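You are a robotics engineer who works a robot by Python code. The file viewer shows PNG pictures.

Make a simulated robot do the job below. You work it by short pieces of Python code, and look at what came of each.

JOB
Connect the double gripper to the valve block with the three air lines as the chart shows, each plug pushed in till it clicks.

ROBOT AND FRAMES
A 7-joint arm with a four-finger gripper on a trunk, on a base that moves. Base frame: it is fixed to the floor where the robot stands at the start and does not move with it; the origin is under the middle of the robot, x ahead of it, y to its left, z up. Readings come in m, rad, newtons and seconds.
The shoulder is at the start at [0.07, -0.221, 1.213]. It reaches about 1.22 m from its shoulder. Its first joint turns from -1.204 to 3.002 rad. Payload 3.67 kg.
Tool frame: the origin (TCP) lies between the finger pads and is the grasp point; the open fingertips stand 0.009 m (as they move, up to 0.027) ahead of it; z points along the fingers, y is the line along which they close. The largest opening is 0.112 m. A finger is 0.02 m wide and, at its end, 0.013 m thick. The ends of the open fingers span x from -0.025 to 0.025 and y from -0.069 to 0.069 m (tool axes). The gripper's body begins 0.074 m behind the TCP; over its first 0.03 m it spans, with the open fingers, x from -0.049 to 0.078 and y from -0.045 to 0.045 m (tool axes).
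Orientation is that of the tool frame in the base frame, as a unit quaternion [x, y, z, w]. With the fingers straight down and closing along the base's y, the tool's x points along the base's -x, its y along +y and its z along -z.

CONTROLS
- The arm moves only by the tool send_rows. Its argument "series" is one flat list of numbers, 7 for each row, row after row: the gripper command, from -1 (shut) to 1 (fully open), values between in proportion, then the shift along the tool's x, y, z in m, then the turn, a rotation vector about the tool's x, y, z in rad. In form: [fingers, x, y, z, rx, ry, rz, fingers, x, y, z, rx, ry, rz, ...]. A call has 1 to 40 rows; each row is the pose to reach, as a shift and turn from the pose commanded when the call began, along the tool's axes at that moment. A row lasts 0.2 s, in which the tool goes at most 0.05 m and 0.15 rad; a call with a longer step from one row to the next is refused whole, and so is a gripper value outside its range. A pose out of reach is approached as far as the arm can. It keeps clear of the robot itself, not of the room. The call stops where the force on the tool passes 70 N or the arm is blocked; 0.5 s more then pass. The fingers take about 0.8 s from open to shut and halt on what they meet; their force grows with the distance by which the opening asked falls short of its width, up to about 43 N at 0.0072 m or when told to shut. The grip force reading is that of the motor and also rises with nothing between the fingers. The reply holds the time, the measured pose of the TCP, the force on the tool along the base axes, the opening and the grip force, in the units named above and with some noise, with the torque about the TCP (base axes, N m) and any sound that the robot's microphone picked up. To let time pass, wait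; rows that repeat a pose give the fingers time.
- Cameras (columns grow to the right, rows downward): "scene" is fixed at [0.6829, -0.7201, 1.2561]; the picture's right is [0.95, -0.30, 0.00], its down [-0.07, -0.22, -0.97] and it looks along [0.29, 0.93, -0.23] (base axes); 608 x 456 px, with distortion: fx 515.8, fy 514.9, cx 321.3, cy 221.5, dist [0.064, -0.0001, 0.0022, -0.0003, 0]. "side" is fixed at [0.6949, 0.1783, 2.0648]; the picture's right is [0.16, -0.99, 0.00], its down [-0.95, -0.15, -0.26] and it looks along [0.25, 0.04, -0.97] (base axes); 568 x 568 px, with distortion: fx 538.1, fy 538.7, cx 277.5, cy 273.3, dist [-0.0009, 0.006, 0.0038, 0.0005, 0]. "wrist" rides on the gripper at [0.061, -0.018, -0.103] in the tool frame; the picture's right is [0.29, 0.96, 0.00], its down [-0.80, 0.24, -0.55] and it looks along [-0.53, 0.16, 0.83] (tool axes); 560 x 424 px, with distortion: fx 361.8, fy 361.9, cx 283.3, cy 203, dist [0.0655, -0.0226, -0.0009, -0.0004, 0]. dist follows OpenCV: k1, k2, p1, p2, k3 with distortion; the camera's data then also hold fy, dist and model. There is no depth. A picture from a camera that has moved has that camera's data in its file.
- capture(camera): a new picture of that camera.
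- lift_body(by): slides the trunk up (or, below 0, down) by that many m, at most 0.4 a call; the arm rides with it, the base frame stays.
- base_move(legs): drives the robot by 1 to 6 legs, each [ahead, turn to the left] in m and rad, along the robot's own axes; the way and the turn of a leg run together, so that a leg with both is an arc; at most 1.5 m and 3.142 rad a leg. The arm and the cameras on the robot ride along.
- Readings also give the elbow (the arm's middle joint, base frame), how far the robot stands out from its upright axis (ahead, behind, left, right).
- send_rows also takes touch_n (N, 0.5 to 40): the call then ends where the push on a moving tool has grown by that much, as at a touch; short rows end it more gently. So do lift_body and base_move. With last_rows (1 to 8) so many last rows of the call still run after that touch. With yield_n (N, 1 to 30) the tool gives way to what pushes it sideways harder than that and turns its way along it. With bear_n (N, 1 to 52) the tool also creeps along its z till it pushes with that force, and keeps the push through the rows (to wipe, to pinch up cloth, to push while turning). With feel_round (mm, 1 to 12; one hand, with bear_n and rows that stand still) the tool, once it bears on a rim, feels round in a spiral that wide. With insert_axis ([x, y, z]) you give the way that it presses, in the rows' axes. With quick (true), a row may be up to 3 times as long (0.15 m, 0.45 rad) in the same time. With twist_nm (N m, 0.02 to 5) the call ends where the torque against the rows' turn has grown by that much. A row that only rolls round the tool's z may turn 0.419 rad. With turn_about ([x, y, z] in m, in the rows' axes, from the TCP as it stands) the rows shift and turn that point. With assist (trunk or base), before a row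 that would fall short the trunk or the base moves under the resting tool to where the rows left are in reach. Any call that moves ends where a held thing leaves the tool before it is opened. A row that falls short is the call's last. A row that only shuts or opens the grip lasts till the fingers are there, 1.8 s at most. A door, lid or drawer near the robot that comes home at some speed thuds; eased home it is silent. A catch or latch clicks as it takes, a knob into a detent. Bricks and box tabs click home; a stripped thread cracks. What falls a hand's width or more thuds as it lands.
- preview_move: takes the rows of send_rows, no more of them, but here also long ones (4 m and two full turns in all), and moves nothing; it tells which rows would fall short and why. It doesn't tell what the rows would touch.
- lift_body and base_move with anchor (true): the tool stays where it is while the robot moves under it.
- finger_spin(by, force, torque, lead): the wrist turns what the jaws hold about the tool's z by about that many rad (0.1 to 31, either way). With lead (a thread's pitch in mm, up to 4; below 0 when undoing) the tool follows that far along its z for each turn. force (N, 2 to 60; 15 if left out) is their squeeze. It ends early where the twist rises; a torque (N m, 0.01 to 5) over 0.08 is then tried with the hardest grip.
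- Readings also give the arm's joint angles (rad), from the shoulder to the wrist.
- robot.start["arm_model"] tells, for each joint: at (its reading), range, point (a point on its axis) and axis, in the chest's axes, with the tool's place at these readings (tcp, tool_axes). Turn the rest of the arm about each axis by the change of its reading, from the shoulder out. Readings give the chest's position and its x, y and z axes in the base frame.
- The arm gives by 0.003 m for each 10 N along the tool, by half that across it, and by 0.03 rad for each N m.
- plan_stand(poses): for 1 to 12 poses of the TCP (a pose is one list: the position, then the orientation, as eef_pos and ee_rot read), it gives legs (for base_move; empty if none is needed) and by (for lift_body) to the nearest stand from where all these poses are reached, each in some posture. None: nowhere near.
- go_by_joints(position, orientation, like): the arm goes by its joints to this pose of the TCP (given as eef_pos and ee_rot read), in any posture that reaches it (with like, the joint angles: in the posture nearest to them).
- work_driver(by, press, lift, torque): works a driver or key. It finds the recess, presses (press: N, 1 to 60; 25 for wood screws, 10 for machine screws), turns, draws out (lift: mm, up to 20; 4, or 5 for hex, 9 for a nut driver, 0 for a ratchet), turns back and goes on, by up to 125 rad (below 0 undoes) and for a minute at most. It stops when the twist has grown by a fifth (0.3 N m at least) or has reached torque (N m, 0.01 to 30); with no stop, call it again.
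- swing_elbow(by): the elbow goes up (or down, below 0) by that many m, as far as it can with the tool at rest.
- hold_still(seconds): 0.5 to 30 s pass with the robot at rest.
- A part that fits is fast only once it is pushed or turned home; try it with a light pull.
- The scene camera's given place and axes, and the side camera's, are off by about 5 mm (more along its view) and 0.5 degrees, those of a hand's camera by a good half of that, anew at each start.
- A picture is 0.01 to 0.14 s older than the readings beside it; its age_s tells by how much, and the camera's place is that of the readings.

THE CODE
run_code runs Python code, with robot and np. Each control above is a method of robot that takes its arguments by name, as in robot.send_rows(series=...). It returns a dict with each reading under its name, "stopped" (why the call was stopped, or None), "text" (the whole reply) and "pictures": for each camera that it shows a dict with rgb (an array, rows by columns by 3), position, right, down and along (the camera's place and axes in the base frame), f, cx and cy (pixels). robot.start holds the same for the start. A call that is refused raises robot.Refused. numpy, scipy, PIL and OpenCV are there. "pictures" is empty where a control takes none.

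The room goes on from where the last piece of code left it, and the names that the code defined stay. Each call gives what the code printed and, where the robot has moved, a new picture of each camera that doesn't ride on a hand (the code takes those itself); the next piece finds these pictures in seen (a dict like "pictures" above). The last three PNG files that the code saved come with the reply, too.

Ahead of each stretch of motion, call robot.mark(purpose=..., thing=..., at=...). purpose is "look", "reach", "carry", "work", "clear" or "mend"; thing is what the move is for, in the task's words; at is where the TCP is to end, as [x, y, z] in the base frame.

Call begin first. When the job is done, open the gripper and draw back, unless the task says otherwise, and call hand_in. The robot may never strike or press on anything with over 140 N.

Request:
begin()

```text
The code runs in /workdir/runs/start0.
time: 0.0
eef_pos: [0.487, 0.2297, 1.269]
ee_rot: [0.0, 1.0, 0.0, 0.001]
contact_force: [-0.4, -0.4, -0.5]
wrist_torque: [-0.01, -0.03, 0.0]
opening: 0.1119
gripper_force: 0.1
joint angles: [2.827, -0.108, 0.918, 1.815, -0.213, -1.058, 1.016]
elbow: [0.2506, -0.1366, 1.6952]
trunk travel left (down, up): [-0.661, 0.179]
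robot x, y, heading: [-0.0004, 0.0015, -0.002]
stands out: [0.551, 0.28, 0.308, 0.3]
chest position: [0.0008, -0.0002, 1.2134]
chest axes: [[1.0, 0.0, -0.0001], [0.0, 1.0, 0.0001], [0.0001, -0.0001, 1.0]]
at 0 s; pictures: scene, side
```

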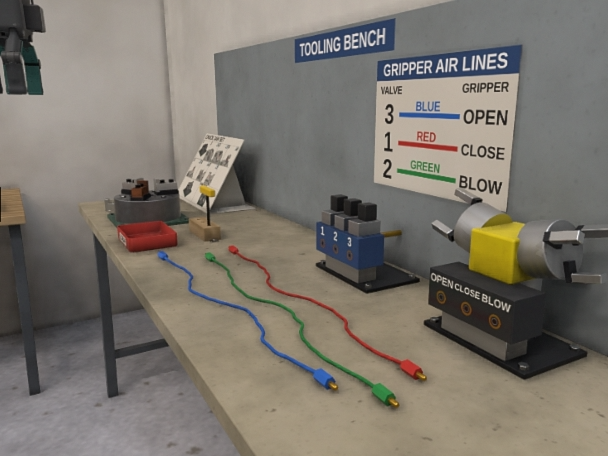

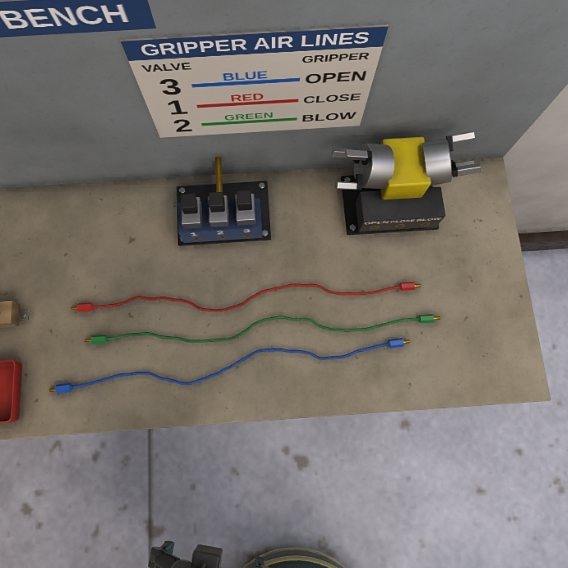

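```python
import cv2, json
from PIL import Image
s=robot.start
for k,v in s.items():
    if k not in('pictures',): print(k, v)
for c,p in s['pictures'].items():
    print(c,{k:v for k,v in p.items() if k!='rgb'})
def up(rgb,box,sc,name):
    x0,y0,x1,y1=box
    im=cv2.resize(rgb[y0:y1,x0:x1],None,fx=sc,fy=sc,interpolation=cv2.INTER_CUBIC)
    Image.fromarray(im).save(name)
up(s['pictures']['scene']['rgb'],(290,170,608,420),4,'a.png')
up(s['pictures']['side']['rgb'],(30,120,500,420),3,'b.png')
w=robot.capture(camera='wrist')
print({k:v for k,v in w['pictures']['wrist'].items() if k!='rgb'})
up(w['pictures']['wrist']['rgb'],(0,0,560,424),2,'c.png')
```

```text
stopped None
text time: 0.0
eef_pos: [0.487, 0.2297, 1.269]
ee_rot: [0.0, 1.0, 0.0, 0.001]
contact_force: [-0.4, -0.4, -0.5]
wrist_torque: [-0.01, -0.03, 0.0]
opening: 0.1119
gripper_force: 0.1
joint angles: [2.827, -0.108, 0.918, 1.815, -0.213, -1.058, 1.016]
elbow: [0.2506, -0.1366, 1.6952]
trunk travel left (down, up): [-0.661, 0.179]
robot x, y, heading: [-0.0004, 0.0015, -0.002]
stands out: [0.551, 0.28, 0.308, 0.3]
chest position: [0.0008, -0.0002, 1.2134]
chest axes: [[1.0, 0.0, -0.0001], [0.0, 1.0, 0.0001], [0.0001, -0.0001, 1.0]]
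time 0.0
eef_pos [0.487, 0.2297, 1.269]
ee_rot [0.0, 1.0, 0.0, 0.001]
contact_force [-0.4, -0.4, -0.5]
wrist_torque [-0.01, -0.03, 0.0]
opening 0.1119
gripper_force 0.1
joint angles [2.827, -0.108, 0.918, 1.815, -0.213, -1.058, 1.016]
elbow [0.2506, -0.1366, 1.6952]
trunk travel left (down, up) [-0.661, 0.179]
robot x, y, heading [-0.0004, 0.0015, -0.002]
stands out [0.551, 0.28, 0.308, 0.3]
chest position [0.0008, -0.0002, 1.2134]
chest axes [[1.0, 0.0, -0.0001], [0.0, 1.0, 0.0001], [0.0001, -0.0001, 1.0]]
arm_model {'at': [2.82674, -0.10821, 0.91857, 1.81549, -0.21258, -1.05784, 1.01543], 'range': [[-1.15192, 2.96706], [-0.40143, 2.56563], [-2.56563, 2.56563], [0.03491, 2.51327], [-2.86234, 2.86234], [-2.00713, 2.00713], [-3.00197, 3.00197]], 'point': [[0.0699, -0.1361, 0.0001], [0.0699, -0.2214, 0.0001], [0.1179, -0.2045, 0.1476], [0.25, -0.1363, 0.4818], [0.3364, -0.0117, 0.4376], [0.4864, 0.2299, 0.2775], [0.4864, 0.2299, 0.2225]], 'axis': [[0.0, -1.0, 0.0001], [0.9509, 0.0, -0.3096], [0.3077, 0.1081, 0.9453], [-0.776, 0.6034, 0.1836], [0.4596, 0.7403, -0.4906], [0.8497, -0.5273, 0.0002], [0.0002, 0.0, -1.0]], 'slides': [False, False, False, False, False, False, False], 'tcp': [0.4864, 0.2299, 0.056], 'tool_axes': [[-1.0, 0.0001, -0.0002], [0.0001, 1.0, 0.0], [0.0002, 0.0, -1.0]]}
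scene {'position': array([ 0.6829, -0.7201,  1.2561]), 'right': array([ 0.9536, -0.3011,  0.    ]), 'down': array([-0.0681, -0.2158, -0.9741]), 'along': array([ 0.2933,  0.9289, -0.2263]), 'f': 515.8, 'cx': 321.3, 'cy': 221.5, 'fy': 514.9, 'dist': array([ 0.064 , -0.0001,  0.0022, -0.0003,  0.    ]), 'model': 'radial', 'age_s': 0.109}
wrist {'position': array([0.4255, 0.2127, 1.3732]), 'right': array([-0.2898,  0.9571,  0.0011]), 'down': array([0.7972, 0.2408, 0.5535]), 'along': array([ 0.5295,  0.1613, -0.8328]), 'f': 361.8, 'cx': 283.3, 'cy': 203.0, 'fy': 361.9, 'dist': array([ 0.0655, -0.0226, -0.0009, -0.0004,  0.    ]), 'model': 'radial', 'age_s': 0.033}
side {'position': array([0.6949, 0.1783, 2.0648]), 'right': array([ 0.156 , -0.9878,  0.    ]), 'down': array([-0.9547, -0.1508, -0.2565]), 'along': array([ 0.2534,  0.04  , -0.9665]), 'f': 538.1, 'cx': 277.5, 'cy': 273.3, 'fy': 538.7, 'dist': array([-0.0009,  0.006 ,  0.0038,  0.0005,  0.    ]), 'model': 'radial', 'age_s': 0.063}
{'position': array([0.4255, 0.2127, 1.3732]), 'right': array([-0.2898,  0.9571,  0.0011]), 'down': array([0.7972, 0.2408, 0.5535]), 'along': array([ 0.5295,  0.1613, -0.8328]), 'f': 361.8, 'cx': 283.3, 'cy': 203.0, 'fy': 361.9, 'dist': array([ 0.0655, -0.0226, -0.0009, -0.0004,  0.    ]), 'model': 'radial', 'age_s': 0.033}
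at 0 s; pictures: a.png, b.png, c.png
```

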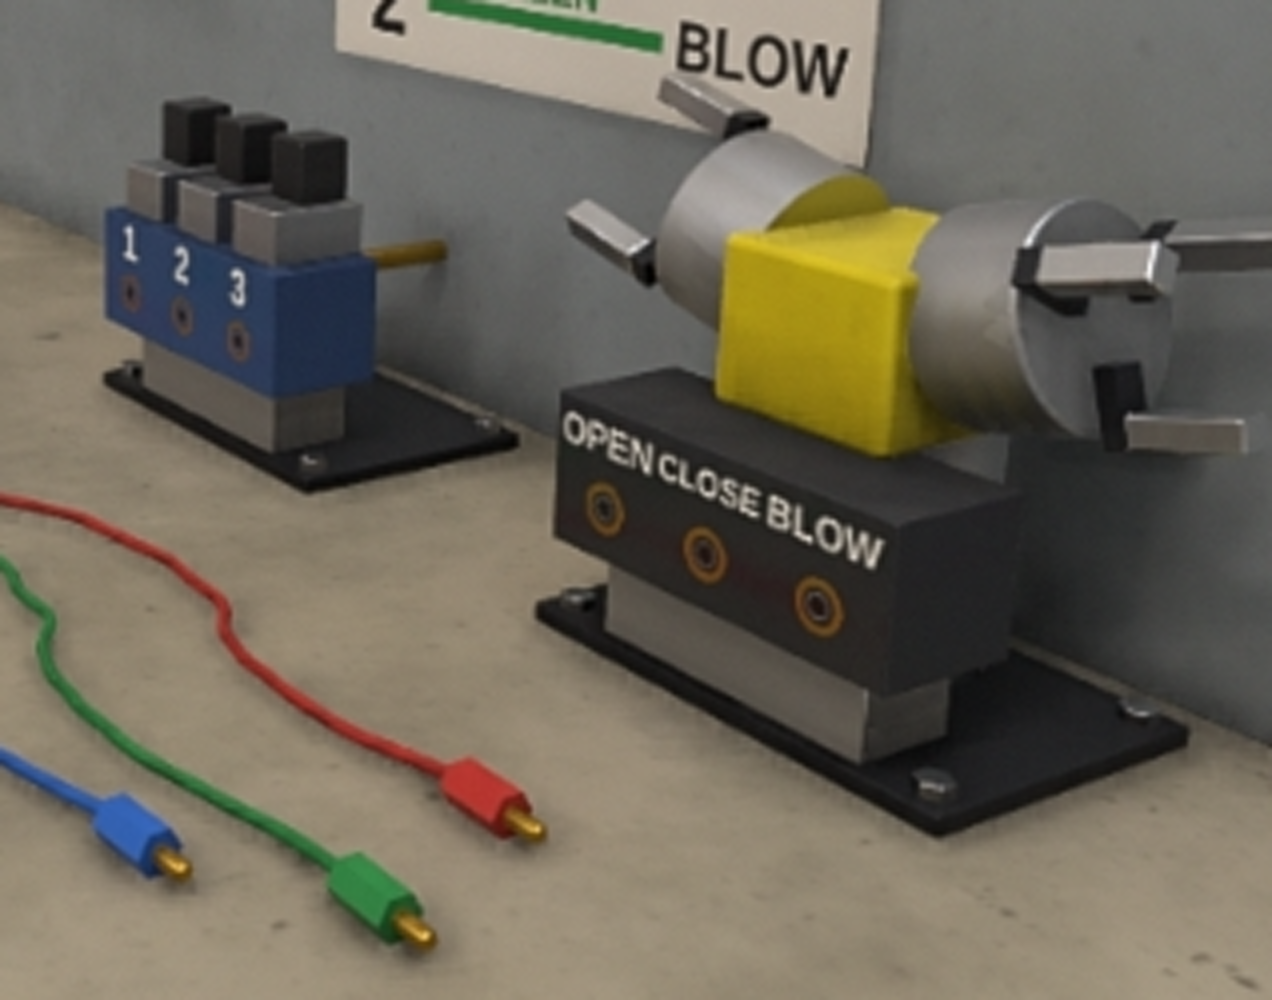

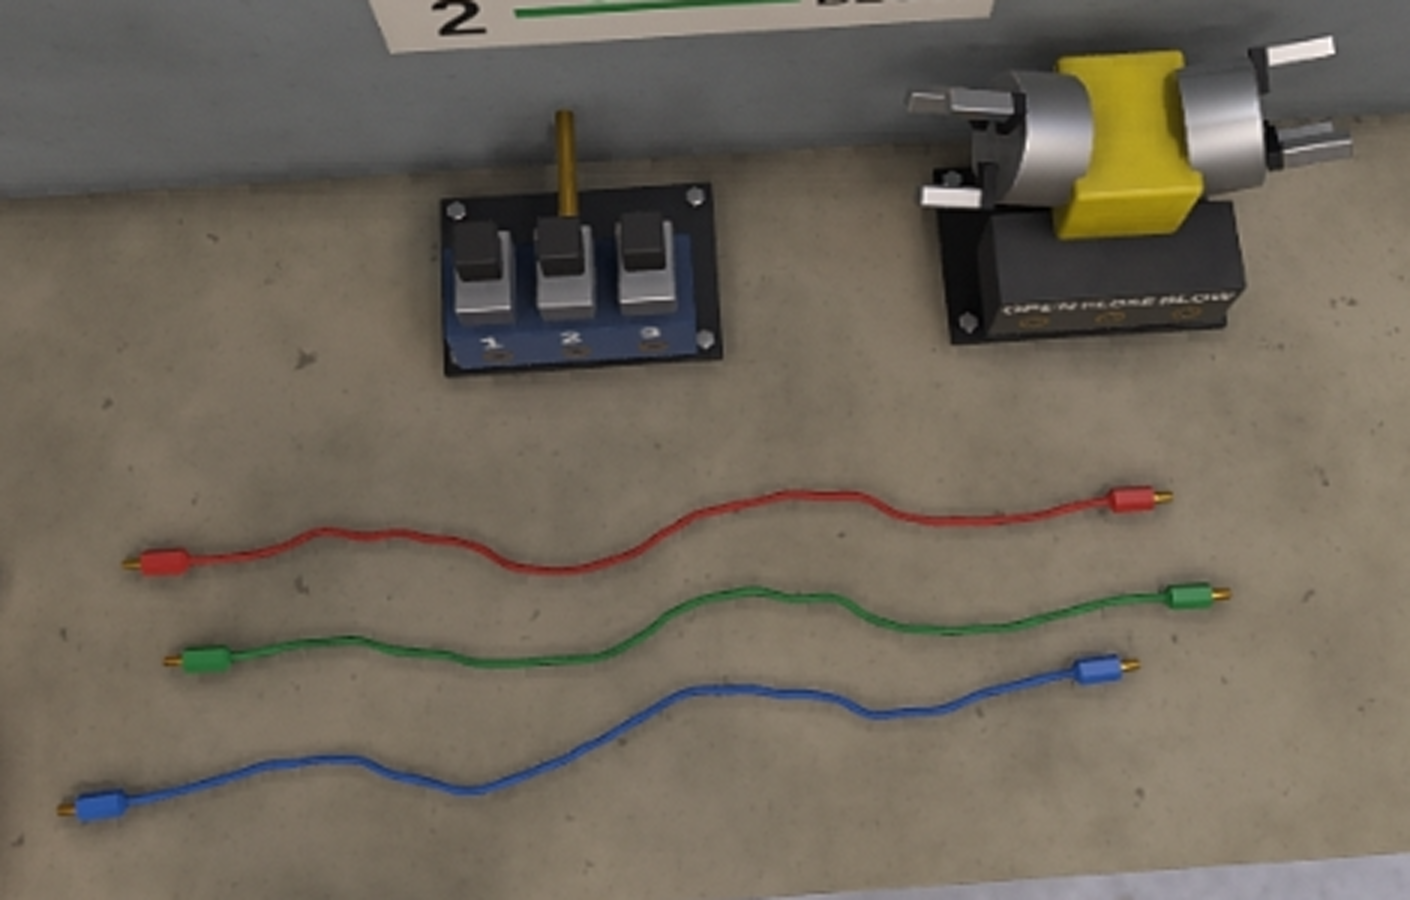

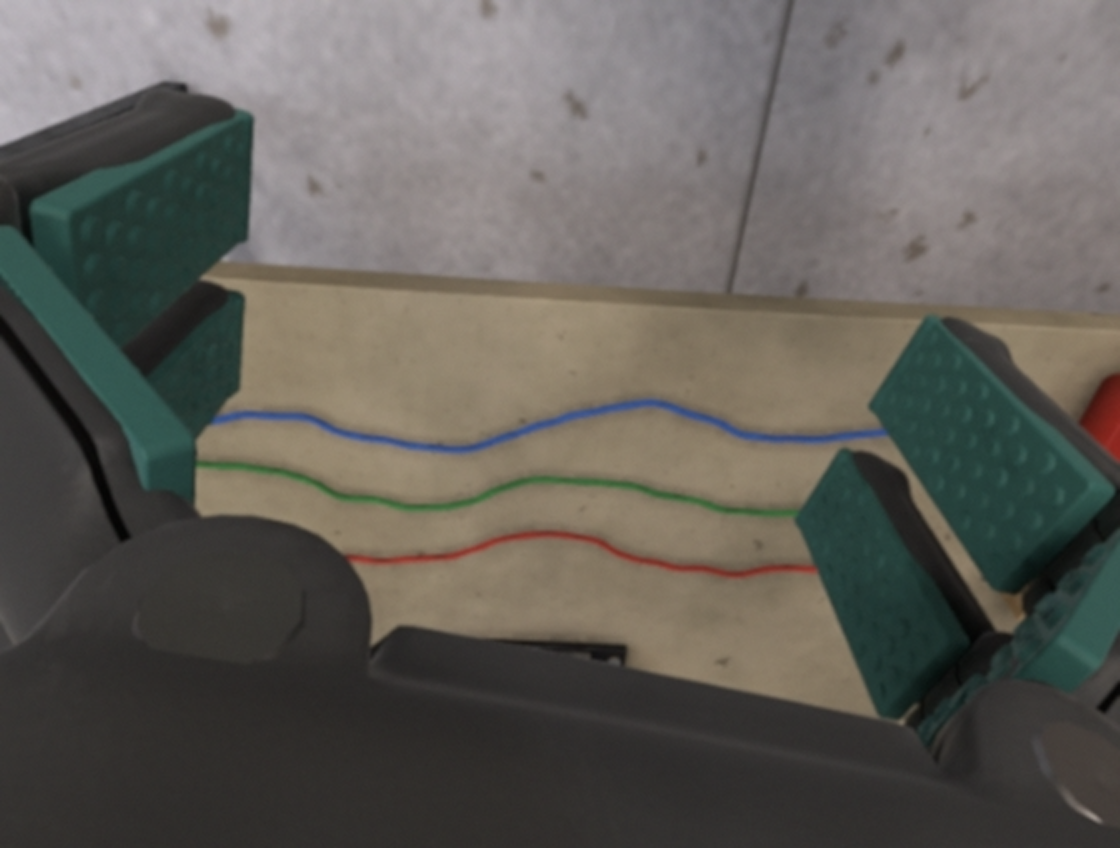

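```python
from scipy.spatial.transform import Rotation as R
from scipy.optimize import least_squares
def K(p): return np.array([[p['f'],0,p['cx']],[0,p['fy'],p['cy']],[0,0,1.]])
def Rc(p): 
    M=np.array([p['right'],p['down'],p['along']]).T
    u,_,vt=np.linalg.svd(M); return u@vt
def ray(p,uv):
    n=cv2.undistortPoints(np.array([[uv]],float),K(p),np.array(p['dist'],float))[0,0]
    d=Rc(p)@np.array([n[0],n[1],1]); return np.array(p['position'],float),d/np.linalg.norm(d)
def proj(p,X):
    X=np.atleast_2d(np.array(X,float)); Y=(X-p['position'])@Rc(p)
    uv,_=cv2.projectPoints(Y,np.zeros(3),np.zeros(3),K(p),np.array(p['dist'],float)); return uv[:,0]
def tri(*obs):
    A=np.zeros((3,3));b=np.zeros(3);rs=[ray(p,uv) for p,uv in obs]
    for o,d in rs:
        P=np.eye(3)-np.outer(d,d);A+=P;b+=P@o
    X=np.linalg.solve(A,b)
    return X,[np.linalg.norm(np.cross(X-o,d)) for o,d in rs]
def onz(p,uv,z):
    o,d=ray(p,uv); return o+d*(z-o[2])/d[2]
def cap(c,n=1):
    ps=[robot.capture(camera=c) for i in range(n)]
    p=dict(ps[-1]['pictures'][c]); p['rgb']=np.mean([q['pictures'][c]['rgb'] for q in ps],0).round().astype(np.uint8)
    p['r']=ps[-1]
    return p
def zoom(rgb,box,sc,name=None,step=10,gain=1.0,pts=None):
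    x0,y0,x1,y1=box
    im=cv2.resize(np.clip(rgb[y0:y1,x0:x1]*float(gain),0,255).astype(np.uint8),None,fx=sc,fy=sc,interpolation=cv2.INTER_CUBIC)
    im=np.ascontiguousarray(im)
    for x in range((x0//step+1)*step,x1,step):
        X=int((x-x0+.5)*sc); cv2.line(im,(X,0),(X,8),(255,255,0),1); cv2.putText(im,str(x),(X-12,20),0,0.4,(255,255,0),1)
    for y in range((y0//step+1)*step,y1,step):
        Y=int((y-y0+.5)*sc); cv2.line(im,(0,Y),(8,Y),(255,255,0),1); cv2.putText(im,str(y),(10,Y+4),0,0.4,(255,255,0),1)
    if pts is not None:
        for u,v in pts:
            cv2.drawMarker(im,(int(round((u-x0+.5)*sc-.5)),int(round((v-y0+.5)*sc-.5))),(255,0,255),cv2.MARKER_CROSS,9,1)
    if name: Image.fromarray(im).save(name)
    return im
SC=cap('scene',6); SD=cap('side',6); W0=cap('wrist',4)
print(SC['r']['text'])
zoom(SC['rgb'],(300,210,540,420),5,'a.png',gain=1.3)
zoom(SD['rgb'],(330,190,460,360),8,'b.png',gain=1.4)
zoom(SD['rgb'],(40,170,280,400),5,'c.png',gain=1.4)
```

```text
taken
at 0 s; pictures: a.png, b.png, c.png
```

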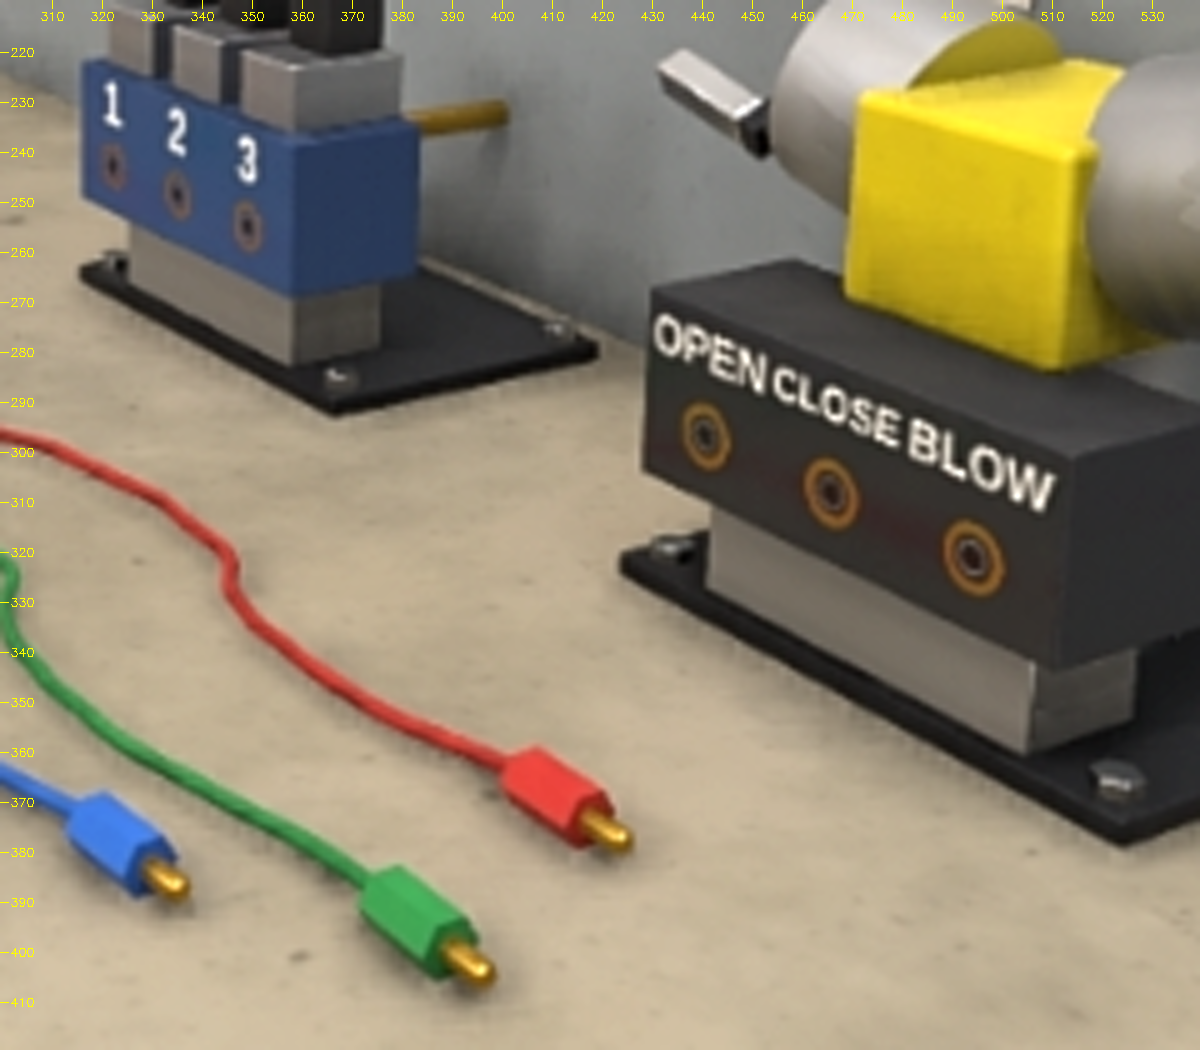

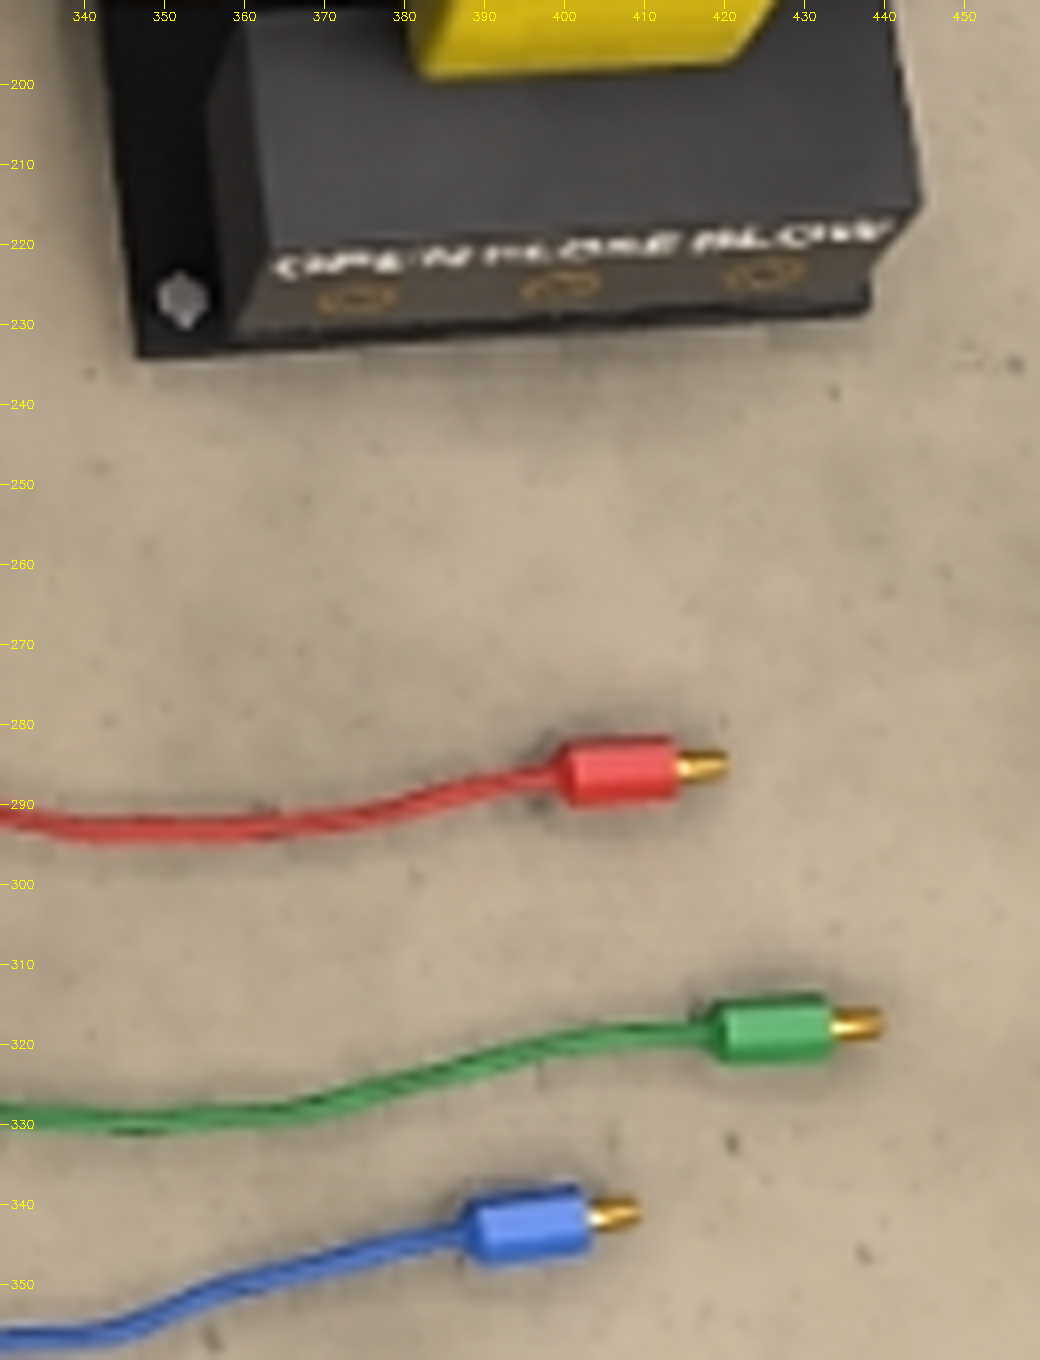

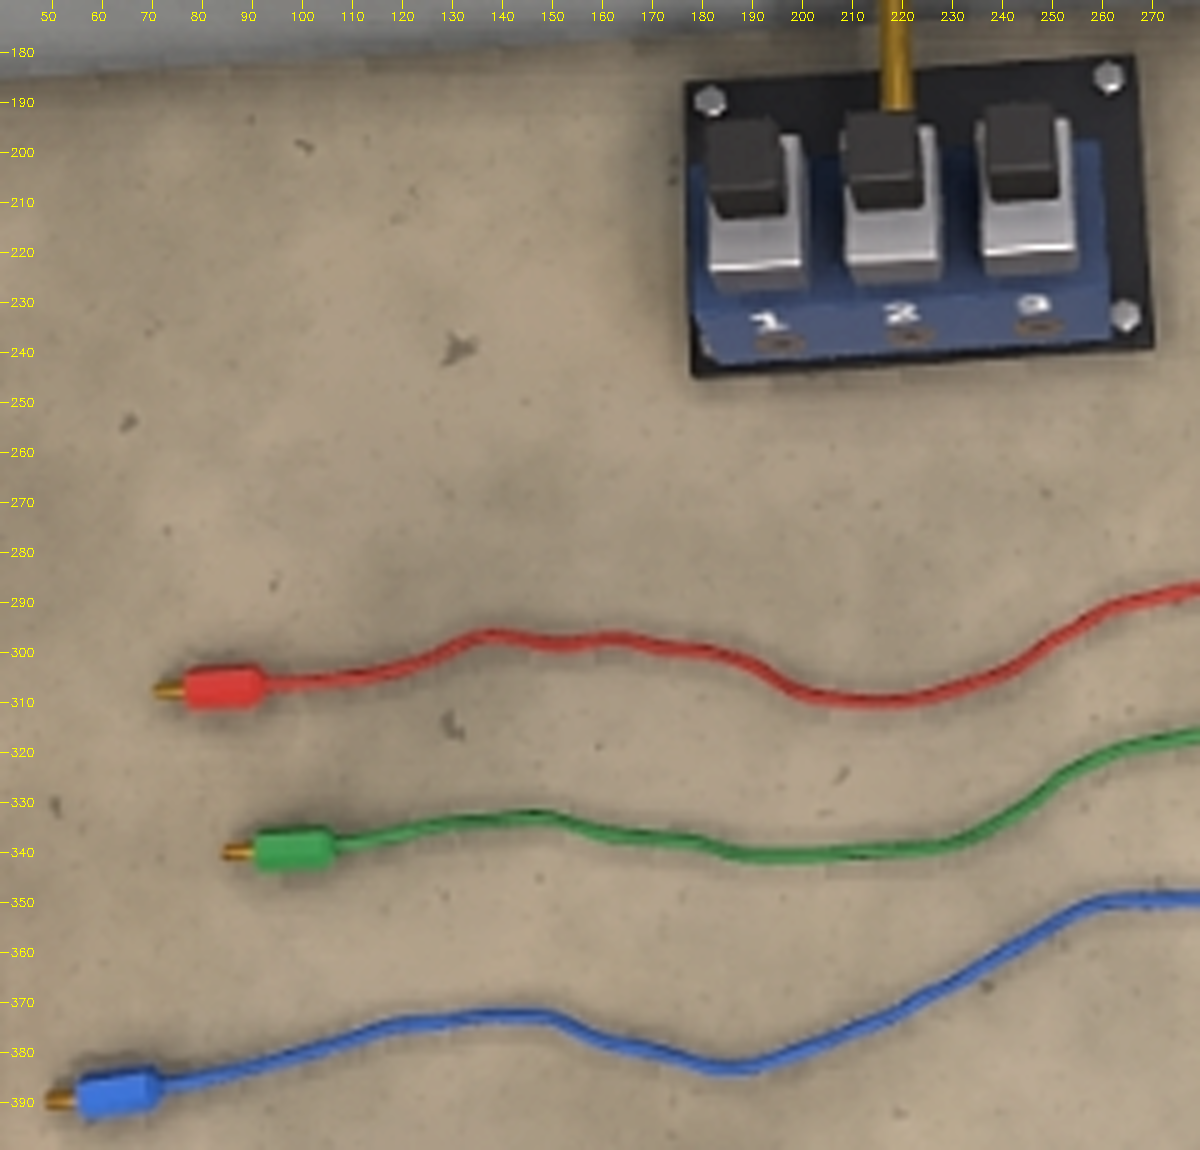

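```python
def z2p(x,y,box,sc): return (box[0]+(x+.5)/sc-.5, box[1]+(y+.5)/sc-.5)
A=lambda x,y:z2p(x,y,(300,210),5); B=lambda x,y:z2p(x,y,(330,190),8); C=lambda x,y:z2p(x,y,(40,170),5)
M={
'v1':(A(113,166),C(780,343)),'v2':(A(177,195),C(910,335)),'v3':(A(248,226),C(1039,327)),
'open':(A(705,436),B(357,300)),'close':(A(831,493),B(561,287)),'blow':(A(972,557),B(765,274)),
'rtipR':(A(626,840),B(727,764)),'gtipR':(A(487,973),B(883,1022)),'btipR':(A(181,888),B(639,1211)),
'vscrewFR':(A(341,375),C(1125,315)),'vscrewBR':(A(559,327),C(1109,76)),'gscrewFL':(A(672,546),B(183,298)),
'vplateFR':(A(335,402),C(1155,346)),'gTopFL':(A(651,291),B(270,250)),'gTopFR':(A(1071,458),B(925,207)),
'vTopFR':(A(293,143),C(1108,275)),'vTopFL':(A(81,62),C(694,305)),'vplateFL':(A(80,270),C(691,375)),'gplateFL':(A(621,555),B(135,355)),
}
P={}
for k,(a,b) in M.items():
    X,e=tri((SC,a),(SD,b)); P[k]=X; print(k,X.round(4),np.round(e,4))
zoom(SC['rgb'],(140,225,260,285),10,'a.png',gain=1.3)
zoom(SC['rgb'],(300,345,440,415),9,'b.png',gain=1.3)
zoom(SC['rgb'],(0,0,100,110),8,'c.png',gain=1.8)
```

```text
v1 [1.0448 0.4185 0.926 ] [0.0001 0.0001]
v2 [1.0577 0.3619 0.926 ] [0. 0.]
v3 [1.0709 0.3055 0.9259] [0.0005 0.0005]
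open [1.1353 0.0273 0.9239] [0.0012 0.0012]
close [ 1.1486 -0.0291  0.9236] [0.0015 0.0015]
blow [ 1.1616 -0.0855  0.9236] [0.0016 0.0016]
rtipR [ 1.0368 -0.1022  0.8576] [0.0013 0.0013]
gtipR [ 0.9682 -0.1522  0.8576] [0.0008 0.0008]
btipR [ 0.9035 -0.0886  0.8578] [0.0005 0.0005]
vscrewFR [1.1033 0.2734 0.864 ] [0.0004 0.0004]
vscrewBR [1.2226 0.3006 0.865 ] [0.0008 0.0008]
gscrewFL [1.1507 0.0704 0.863 ] [0.0006 0.0006]
vplateFR [1.093  0.2572 0.8583] [0.0012 0.0012]
gTopFL [1.1292 0.0579 0.9677] [0.0014 0.0014]
gTopFR [ 1.1697 -0.1166  0.9673] [0.0014 0.0014]
vTopFR [1.0818 0.2756 0.9713] [0.0015 0.0015]
vTopFL [1.0401 0.4491 0.9714] [0.002 0.002]
vplateFL [1.0439 0.4712 0.8577] [0. 0.]
gplateFL [1.1345 0.0813 0.8565] [0.0019 0.0019]
at 0 s; pictures: a.png, b.png, c.png
```

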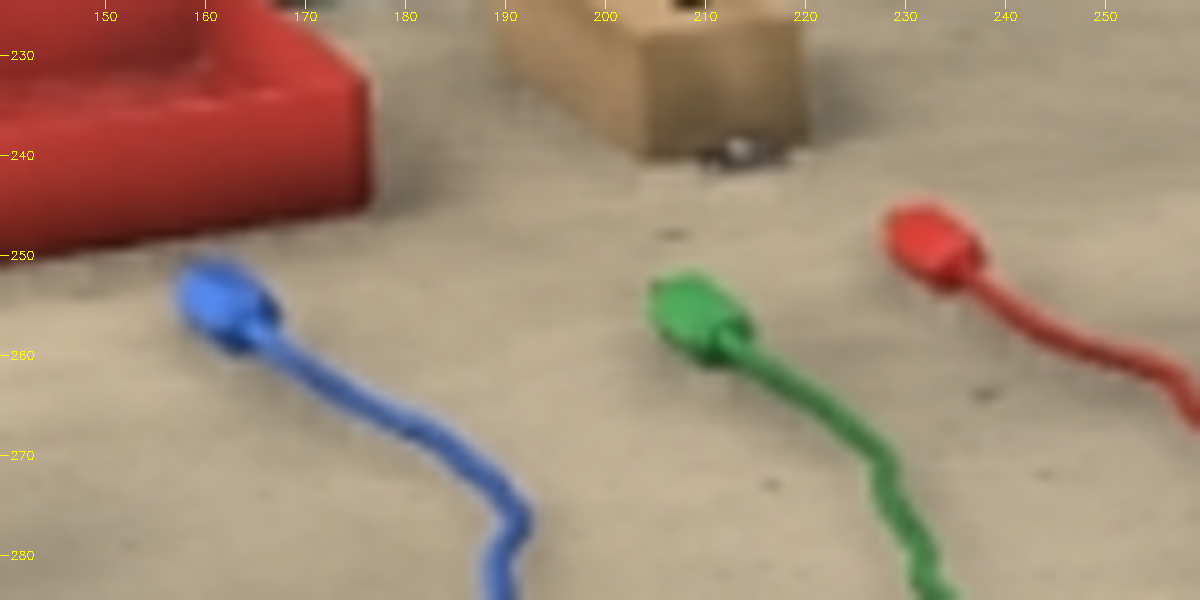

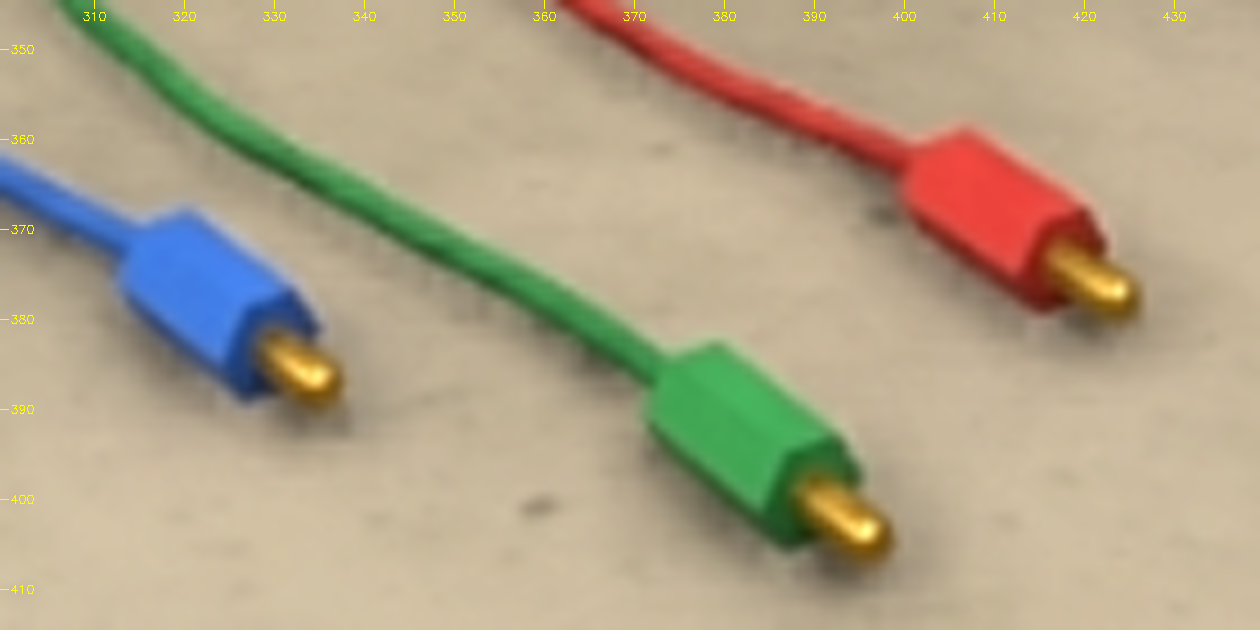

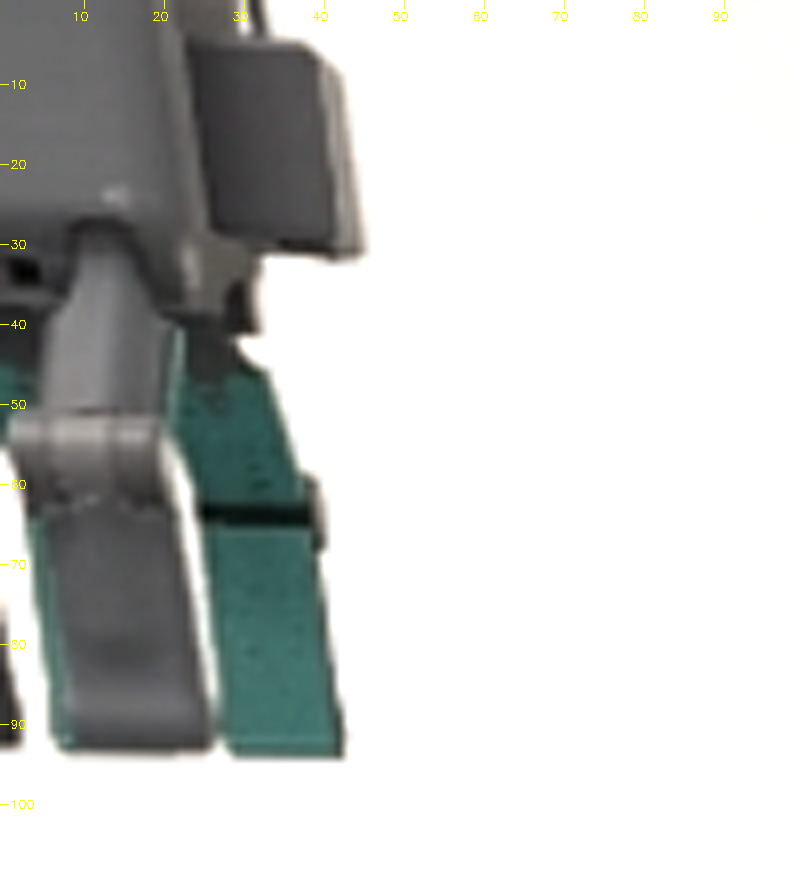

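```python
d=P['v1']-P['blow']; yaw0=np.arctan2(d[1],d[0])-np.pi/2; print('yaw',np.degrees(yaw0))
U=np.array([np.cos(yaw0),np.sin(yaw0),0]); V=np.array([-np.sin(yaw0),np.cos(yaw0),0]); Z=np.array([0,0,1.])
uvz=lambda X:np.array([X@U,X@V,X[2]])
for k in P: print(k,uvz(P[k]).round(4))
zp=0.858
pl={'rR':(B(560,775),B(676,768),B(727,764)),'gR':(B(714,1033),B(831,1026),B(883,1022)),'bR':(B(469,1232),B(587,1218),B(639,1211)),
'rL':(C(262,685),C(185,689),C(153,691)),'gL':(C(333,848),C(255,851),C(221,853)),'bL':(C(158,1087),C(78,1097),C(45,1101))}
PL={}
for k,(a,b,c) in pl.items():
    a,b,c=[onz(SD,q,zp) for q in(a,b,c)]; PL[k]=(a,b,c)
    print(k,b.round(4),uvz(b).round(4),'body',np.linalg.norm(b-a).round(4),'pin',np.linalg.norm(c-b).round(4),'yaw',np.degrees(np.arctan2(*(c-a)[[1,0]])).round(1))
for q in [(0,438),(250,422),(550,401),(505,158)]: print('edge',uvz(onz(SD,q,0.85)).round(3))
print('bin',uvz(onz(SD,(21,365),0.89)),uvz(onz(SD,(20,420),0.89)),'wood',uvz(onz(SD,(18,310),0.87)))
zoom(SC['rgb'],(410,175,608,330),6,'a.png',gain=1.3)
zoom(SD['rgb'],(320,120,490,240),7,'b.png',gain=1.3)
zoom(SC['rgb'],(300,185,420,295),8,'c.png',gain=1.3)
```

```text
yaw 13.0439577478876
v1 [1.1123 0.1719 0.926 ]
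v2 [1.112  0.1138 0.926 ]
v3 [1.1122 0.0559 0.9259]
open [ 1.1122 -0.2296  0.9239]
close [ 1.1124 -0.2876  0.9236]
blow [ 1.1123 -0.3454  0.9236]
rtipR [ 0.9869 -0.3336  0.8576]
gtipR [ 0.9088 -0.3668  0.8576]
btipR [ 0.8602 -0.2902  0.8578]
vscrewFR [1.1365 0.0174 0.864 ]
vscrewBR [1.2589 0.0169 0.865 ]
gscrewFL [ 1.1369 -0.1911  0.863 ]
vplateFR [1.1229 0.0038 0.8583]
gTopFL [ 1.1131 -0.1985  0.9677]
gTopFR [ 1.1132 -0.3776  0.9673]
vTopFR [1.1161 0.0243 0.9713]
vTopFL [1.1147 0.2028 0.9714]
vplateFL [1.1234 0.2234 0.8577]
gplateFL [ 1.1235 -0.1768  0.8565]
rR [ 1.0318 -0.0872  0.858 ] [ 0.9855 -0.3179  0.858 ] body 0.0336 pin 0.0148 yaw -77.1
gR [ 0.9638 -0.1374  0.858 ] [ 0.9079 -0.3514  0.858 ] body 0.0334 pin 0.0149 yaw -77.2
bR [ 0.8987 -0.0742  0.858 ] [ 0.8587 -0.2751  0.858 ] body 0.0335 pin 0.0148 yaw -73.9
rL [0.861  0.6688 0.858 ] [0.9897 0.4572 0.858 ] body 0.035 pin 0.0145 yaw 102.0
gL [0.794 0.619 0.858] [0.9132 0.4238 0.858 ] body 0.035 pin 0.0152 yaw 101.4
bL [0.6772 0.6692 0.858 ] [0.8107 0.499  0.858 ] body 0.0349 pin 0.0144 yaw 105.8
edge [0.717 0.617 0.85 ]
edge [0.71  0.077 0.85 ]
edge [ 0.709 -0.581  0.85 ]
edge [ 1.295 -0.59   0.85 ]
bin [0.86454638 0.56187731 0.89      ] [0.74989559 0.55771739 0.89      ] wood [0.99083179 0.58460866 0.87      ]
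at 0 s; pictures: a.png, b.png, c.png
```

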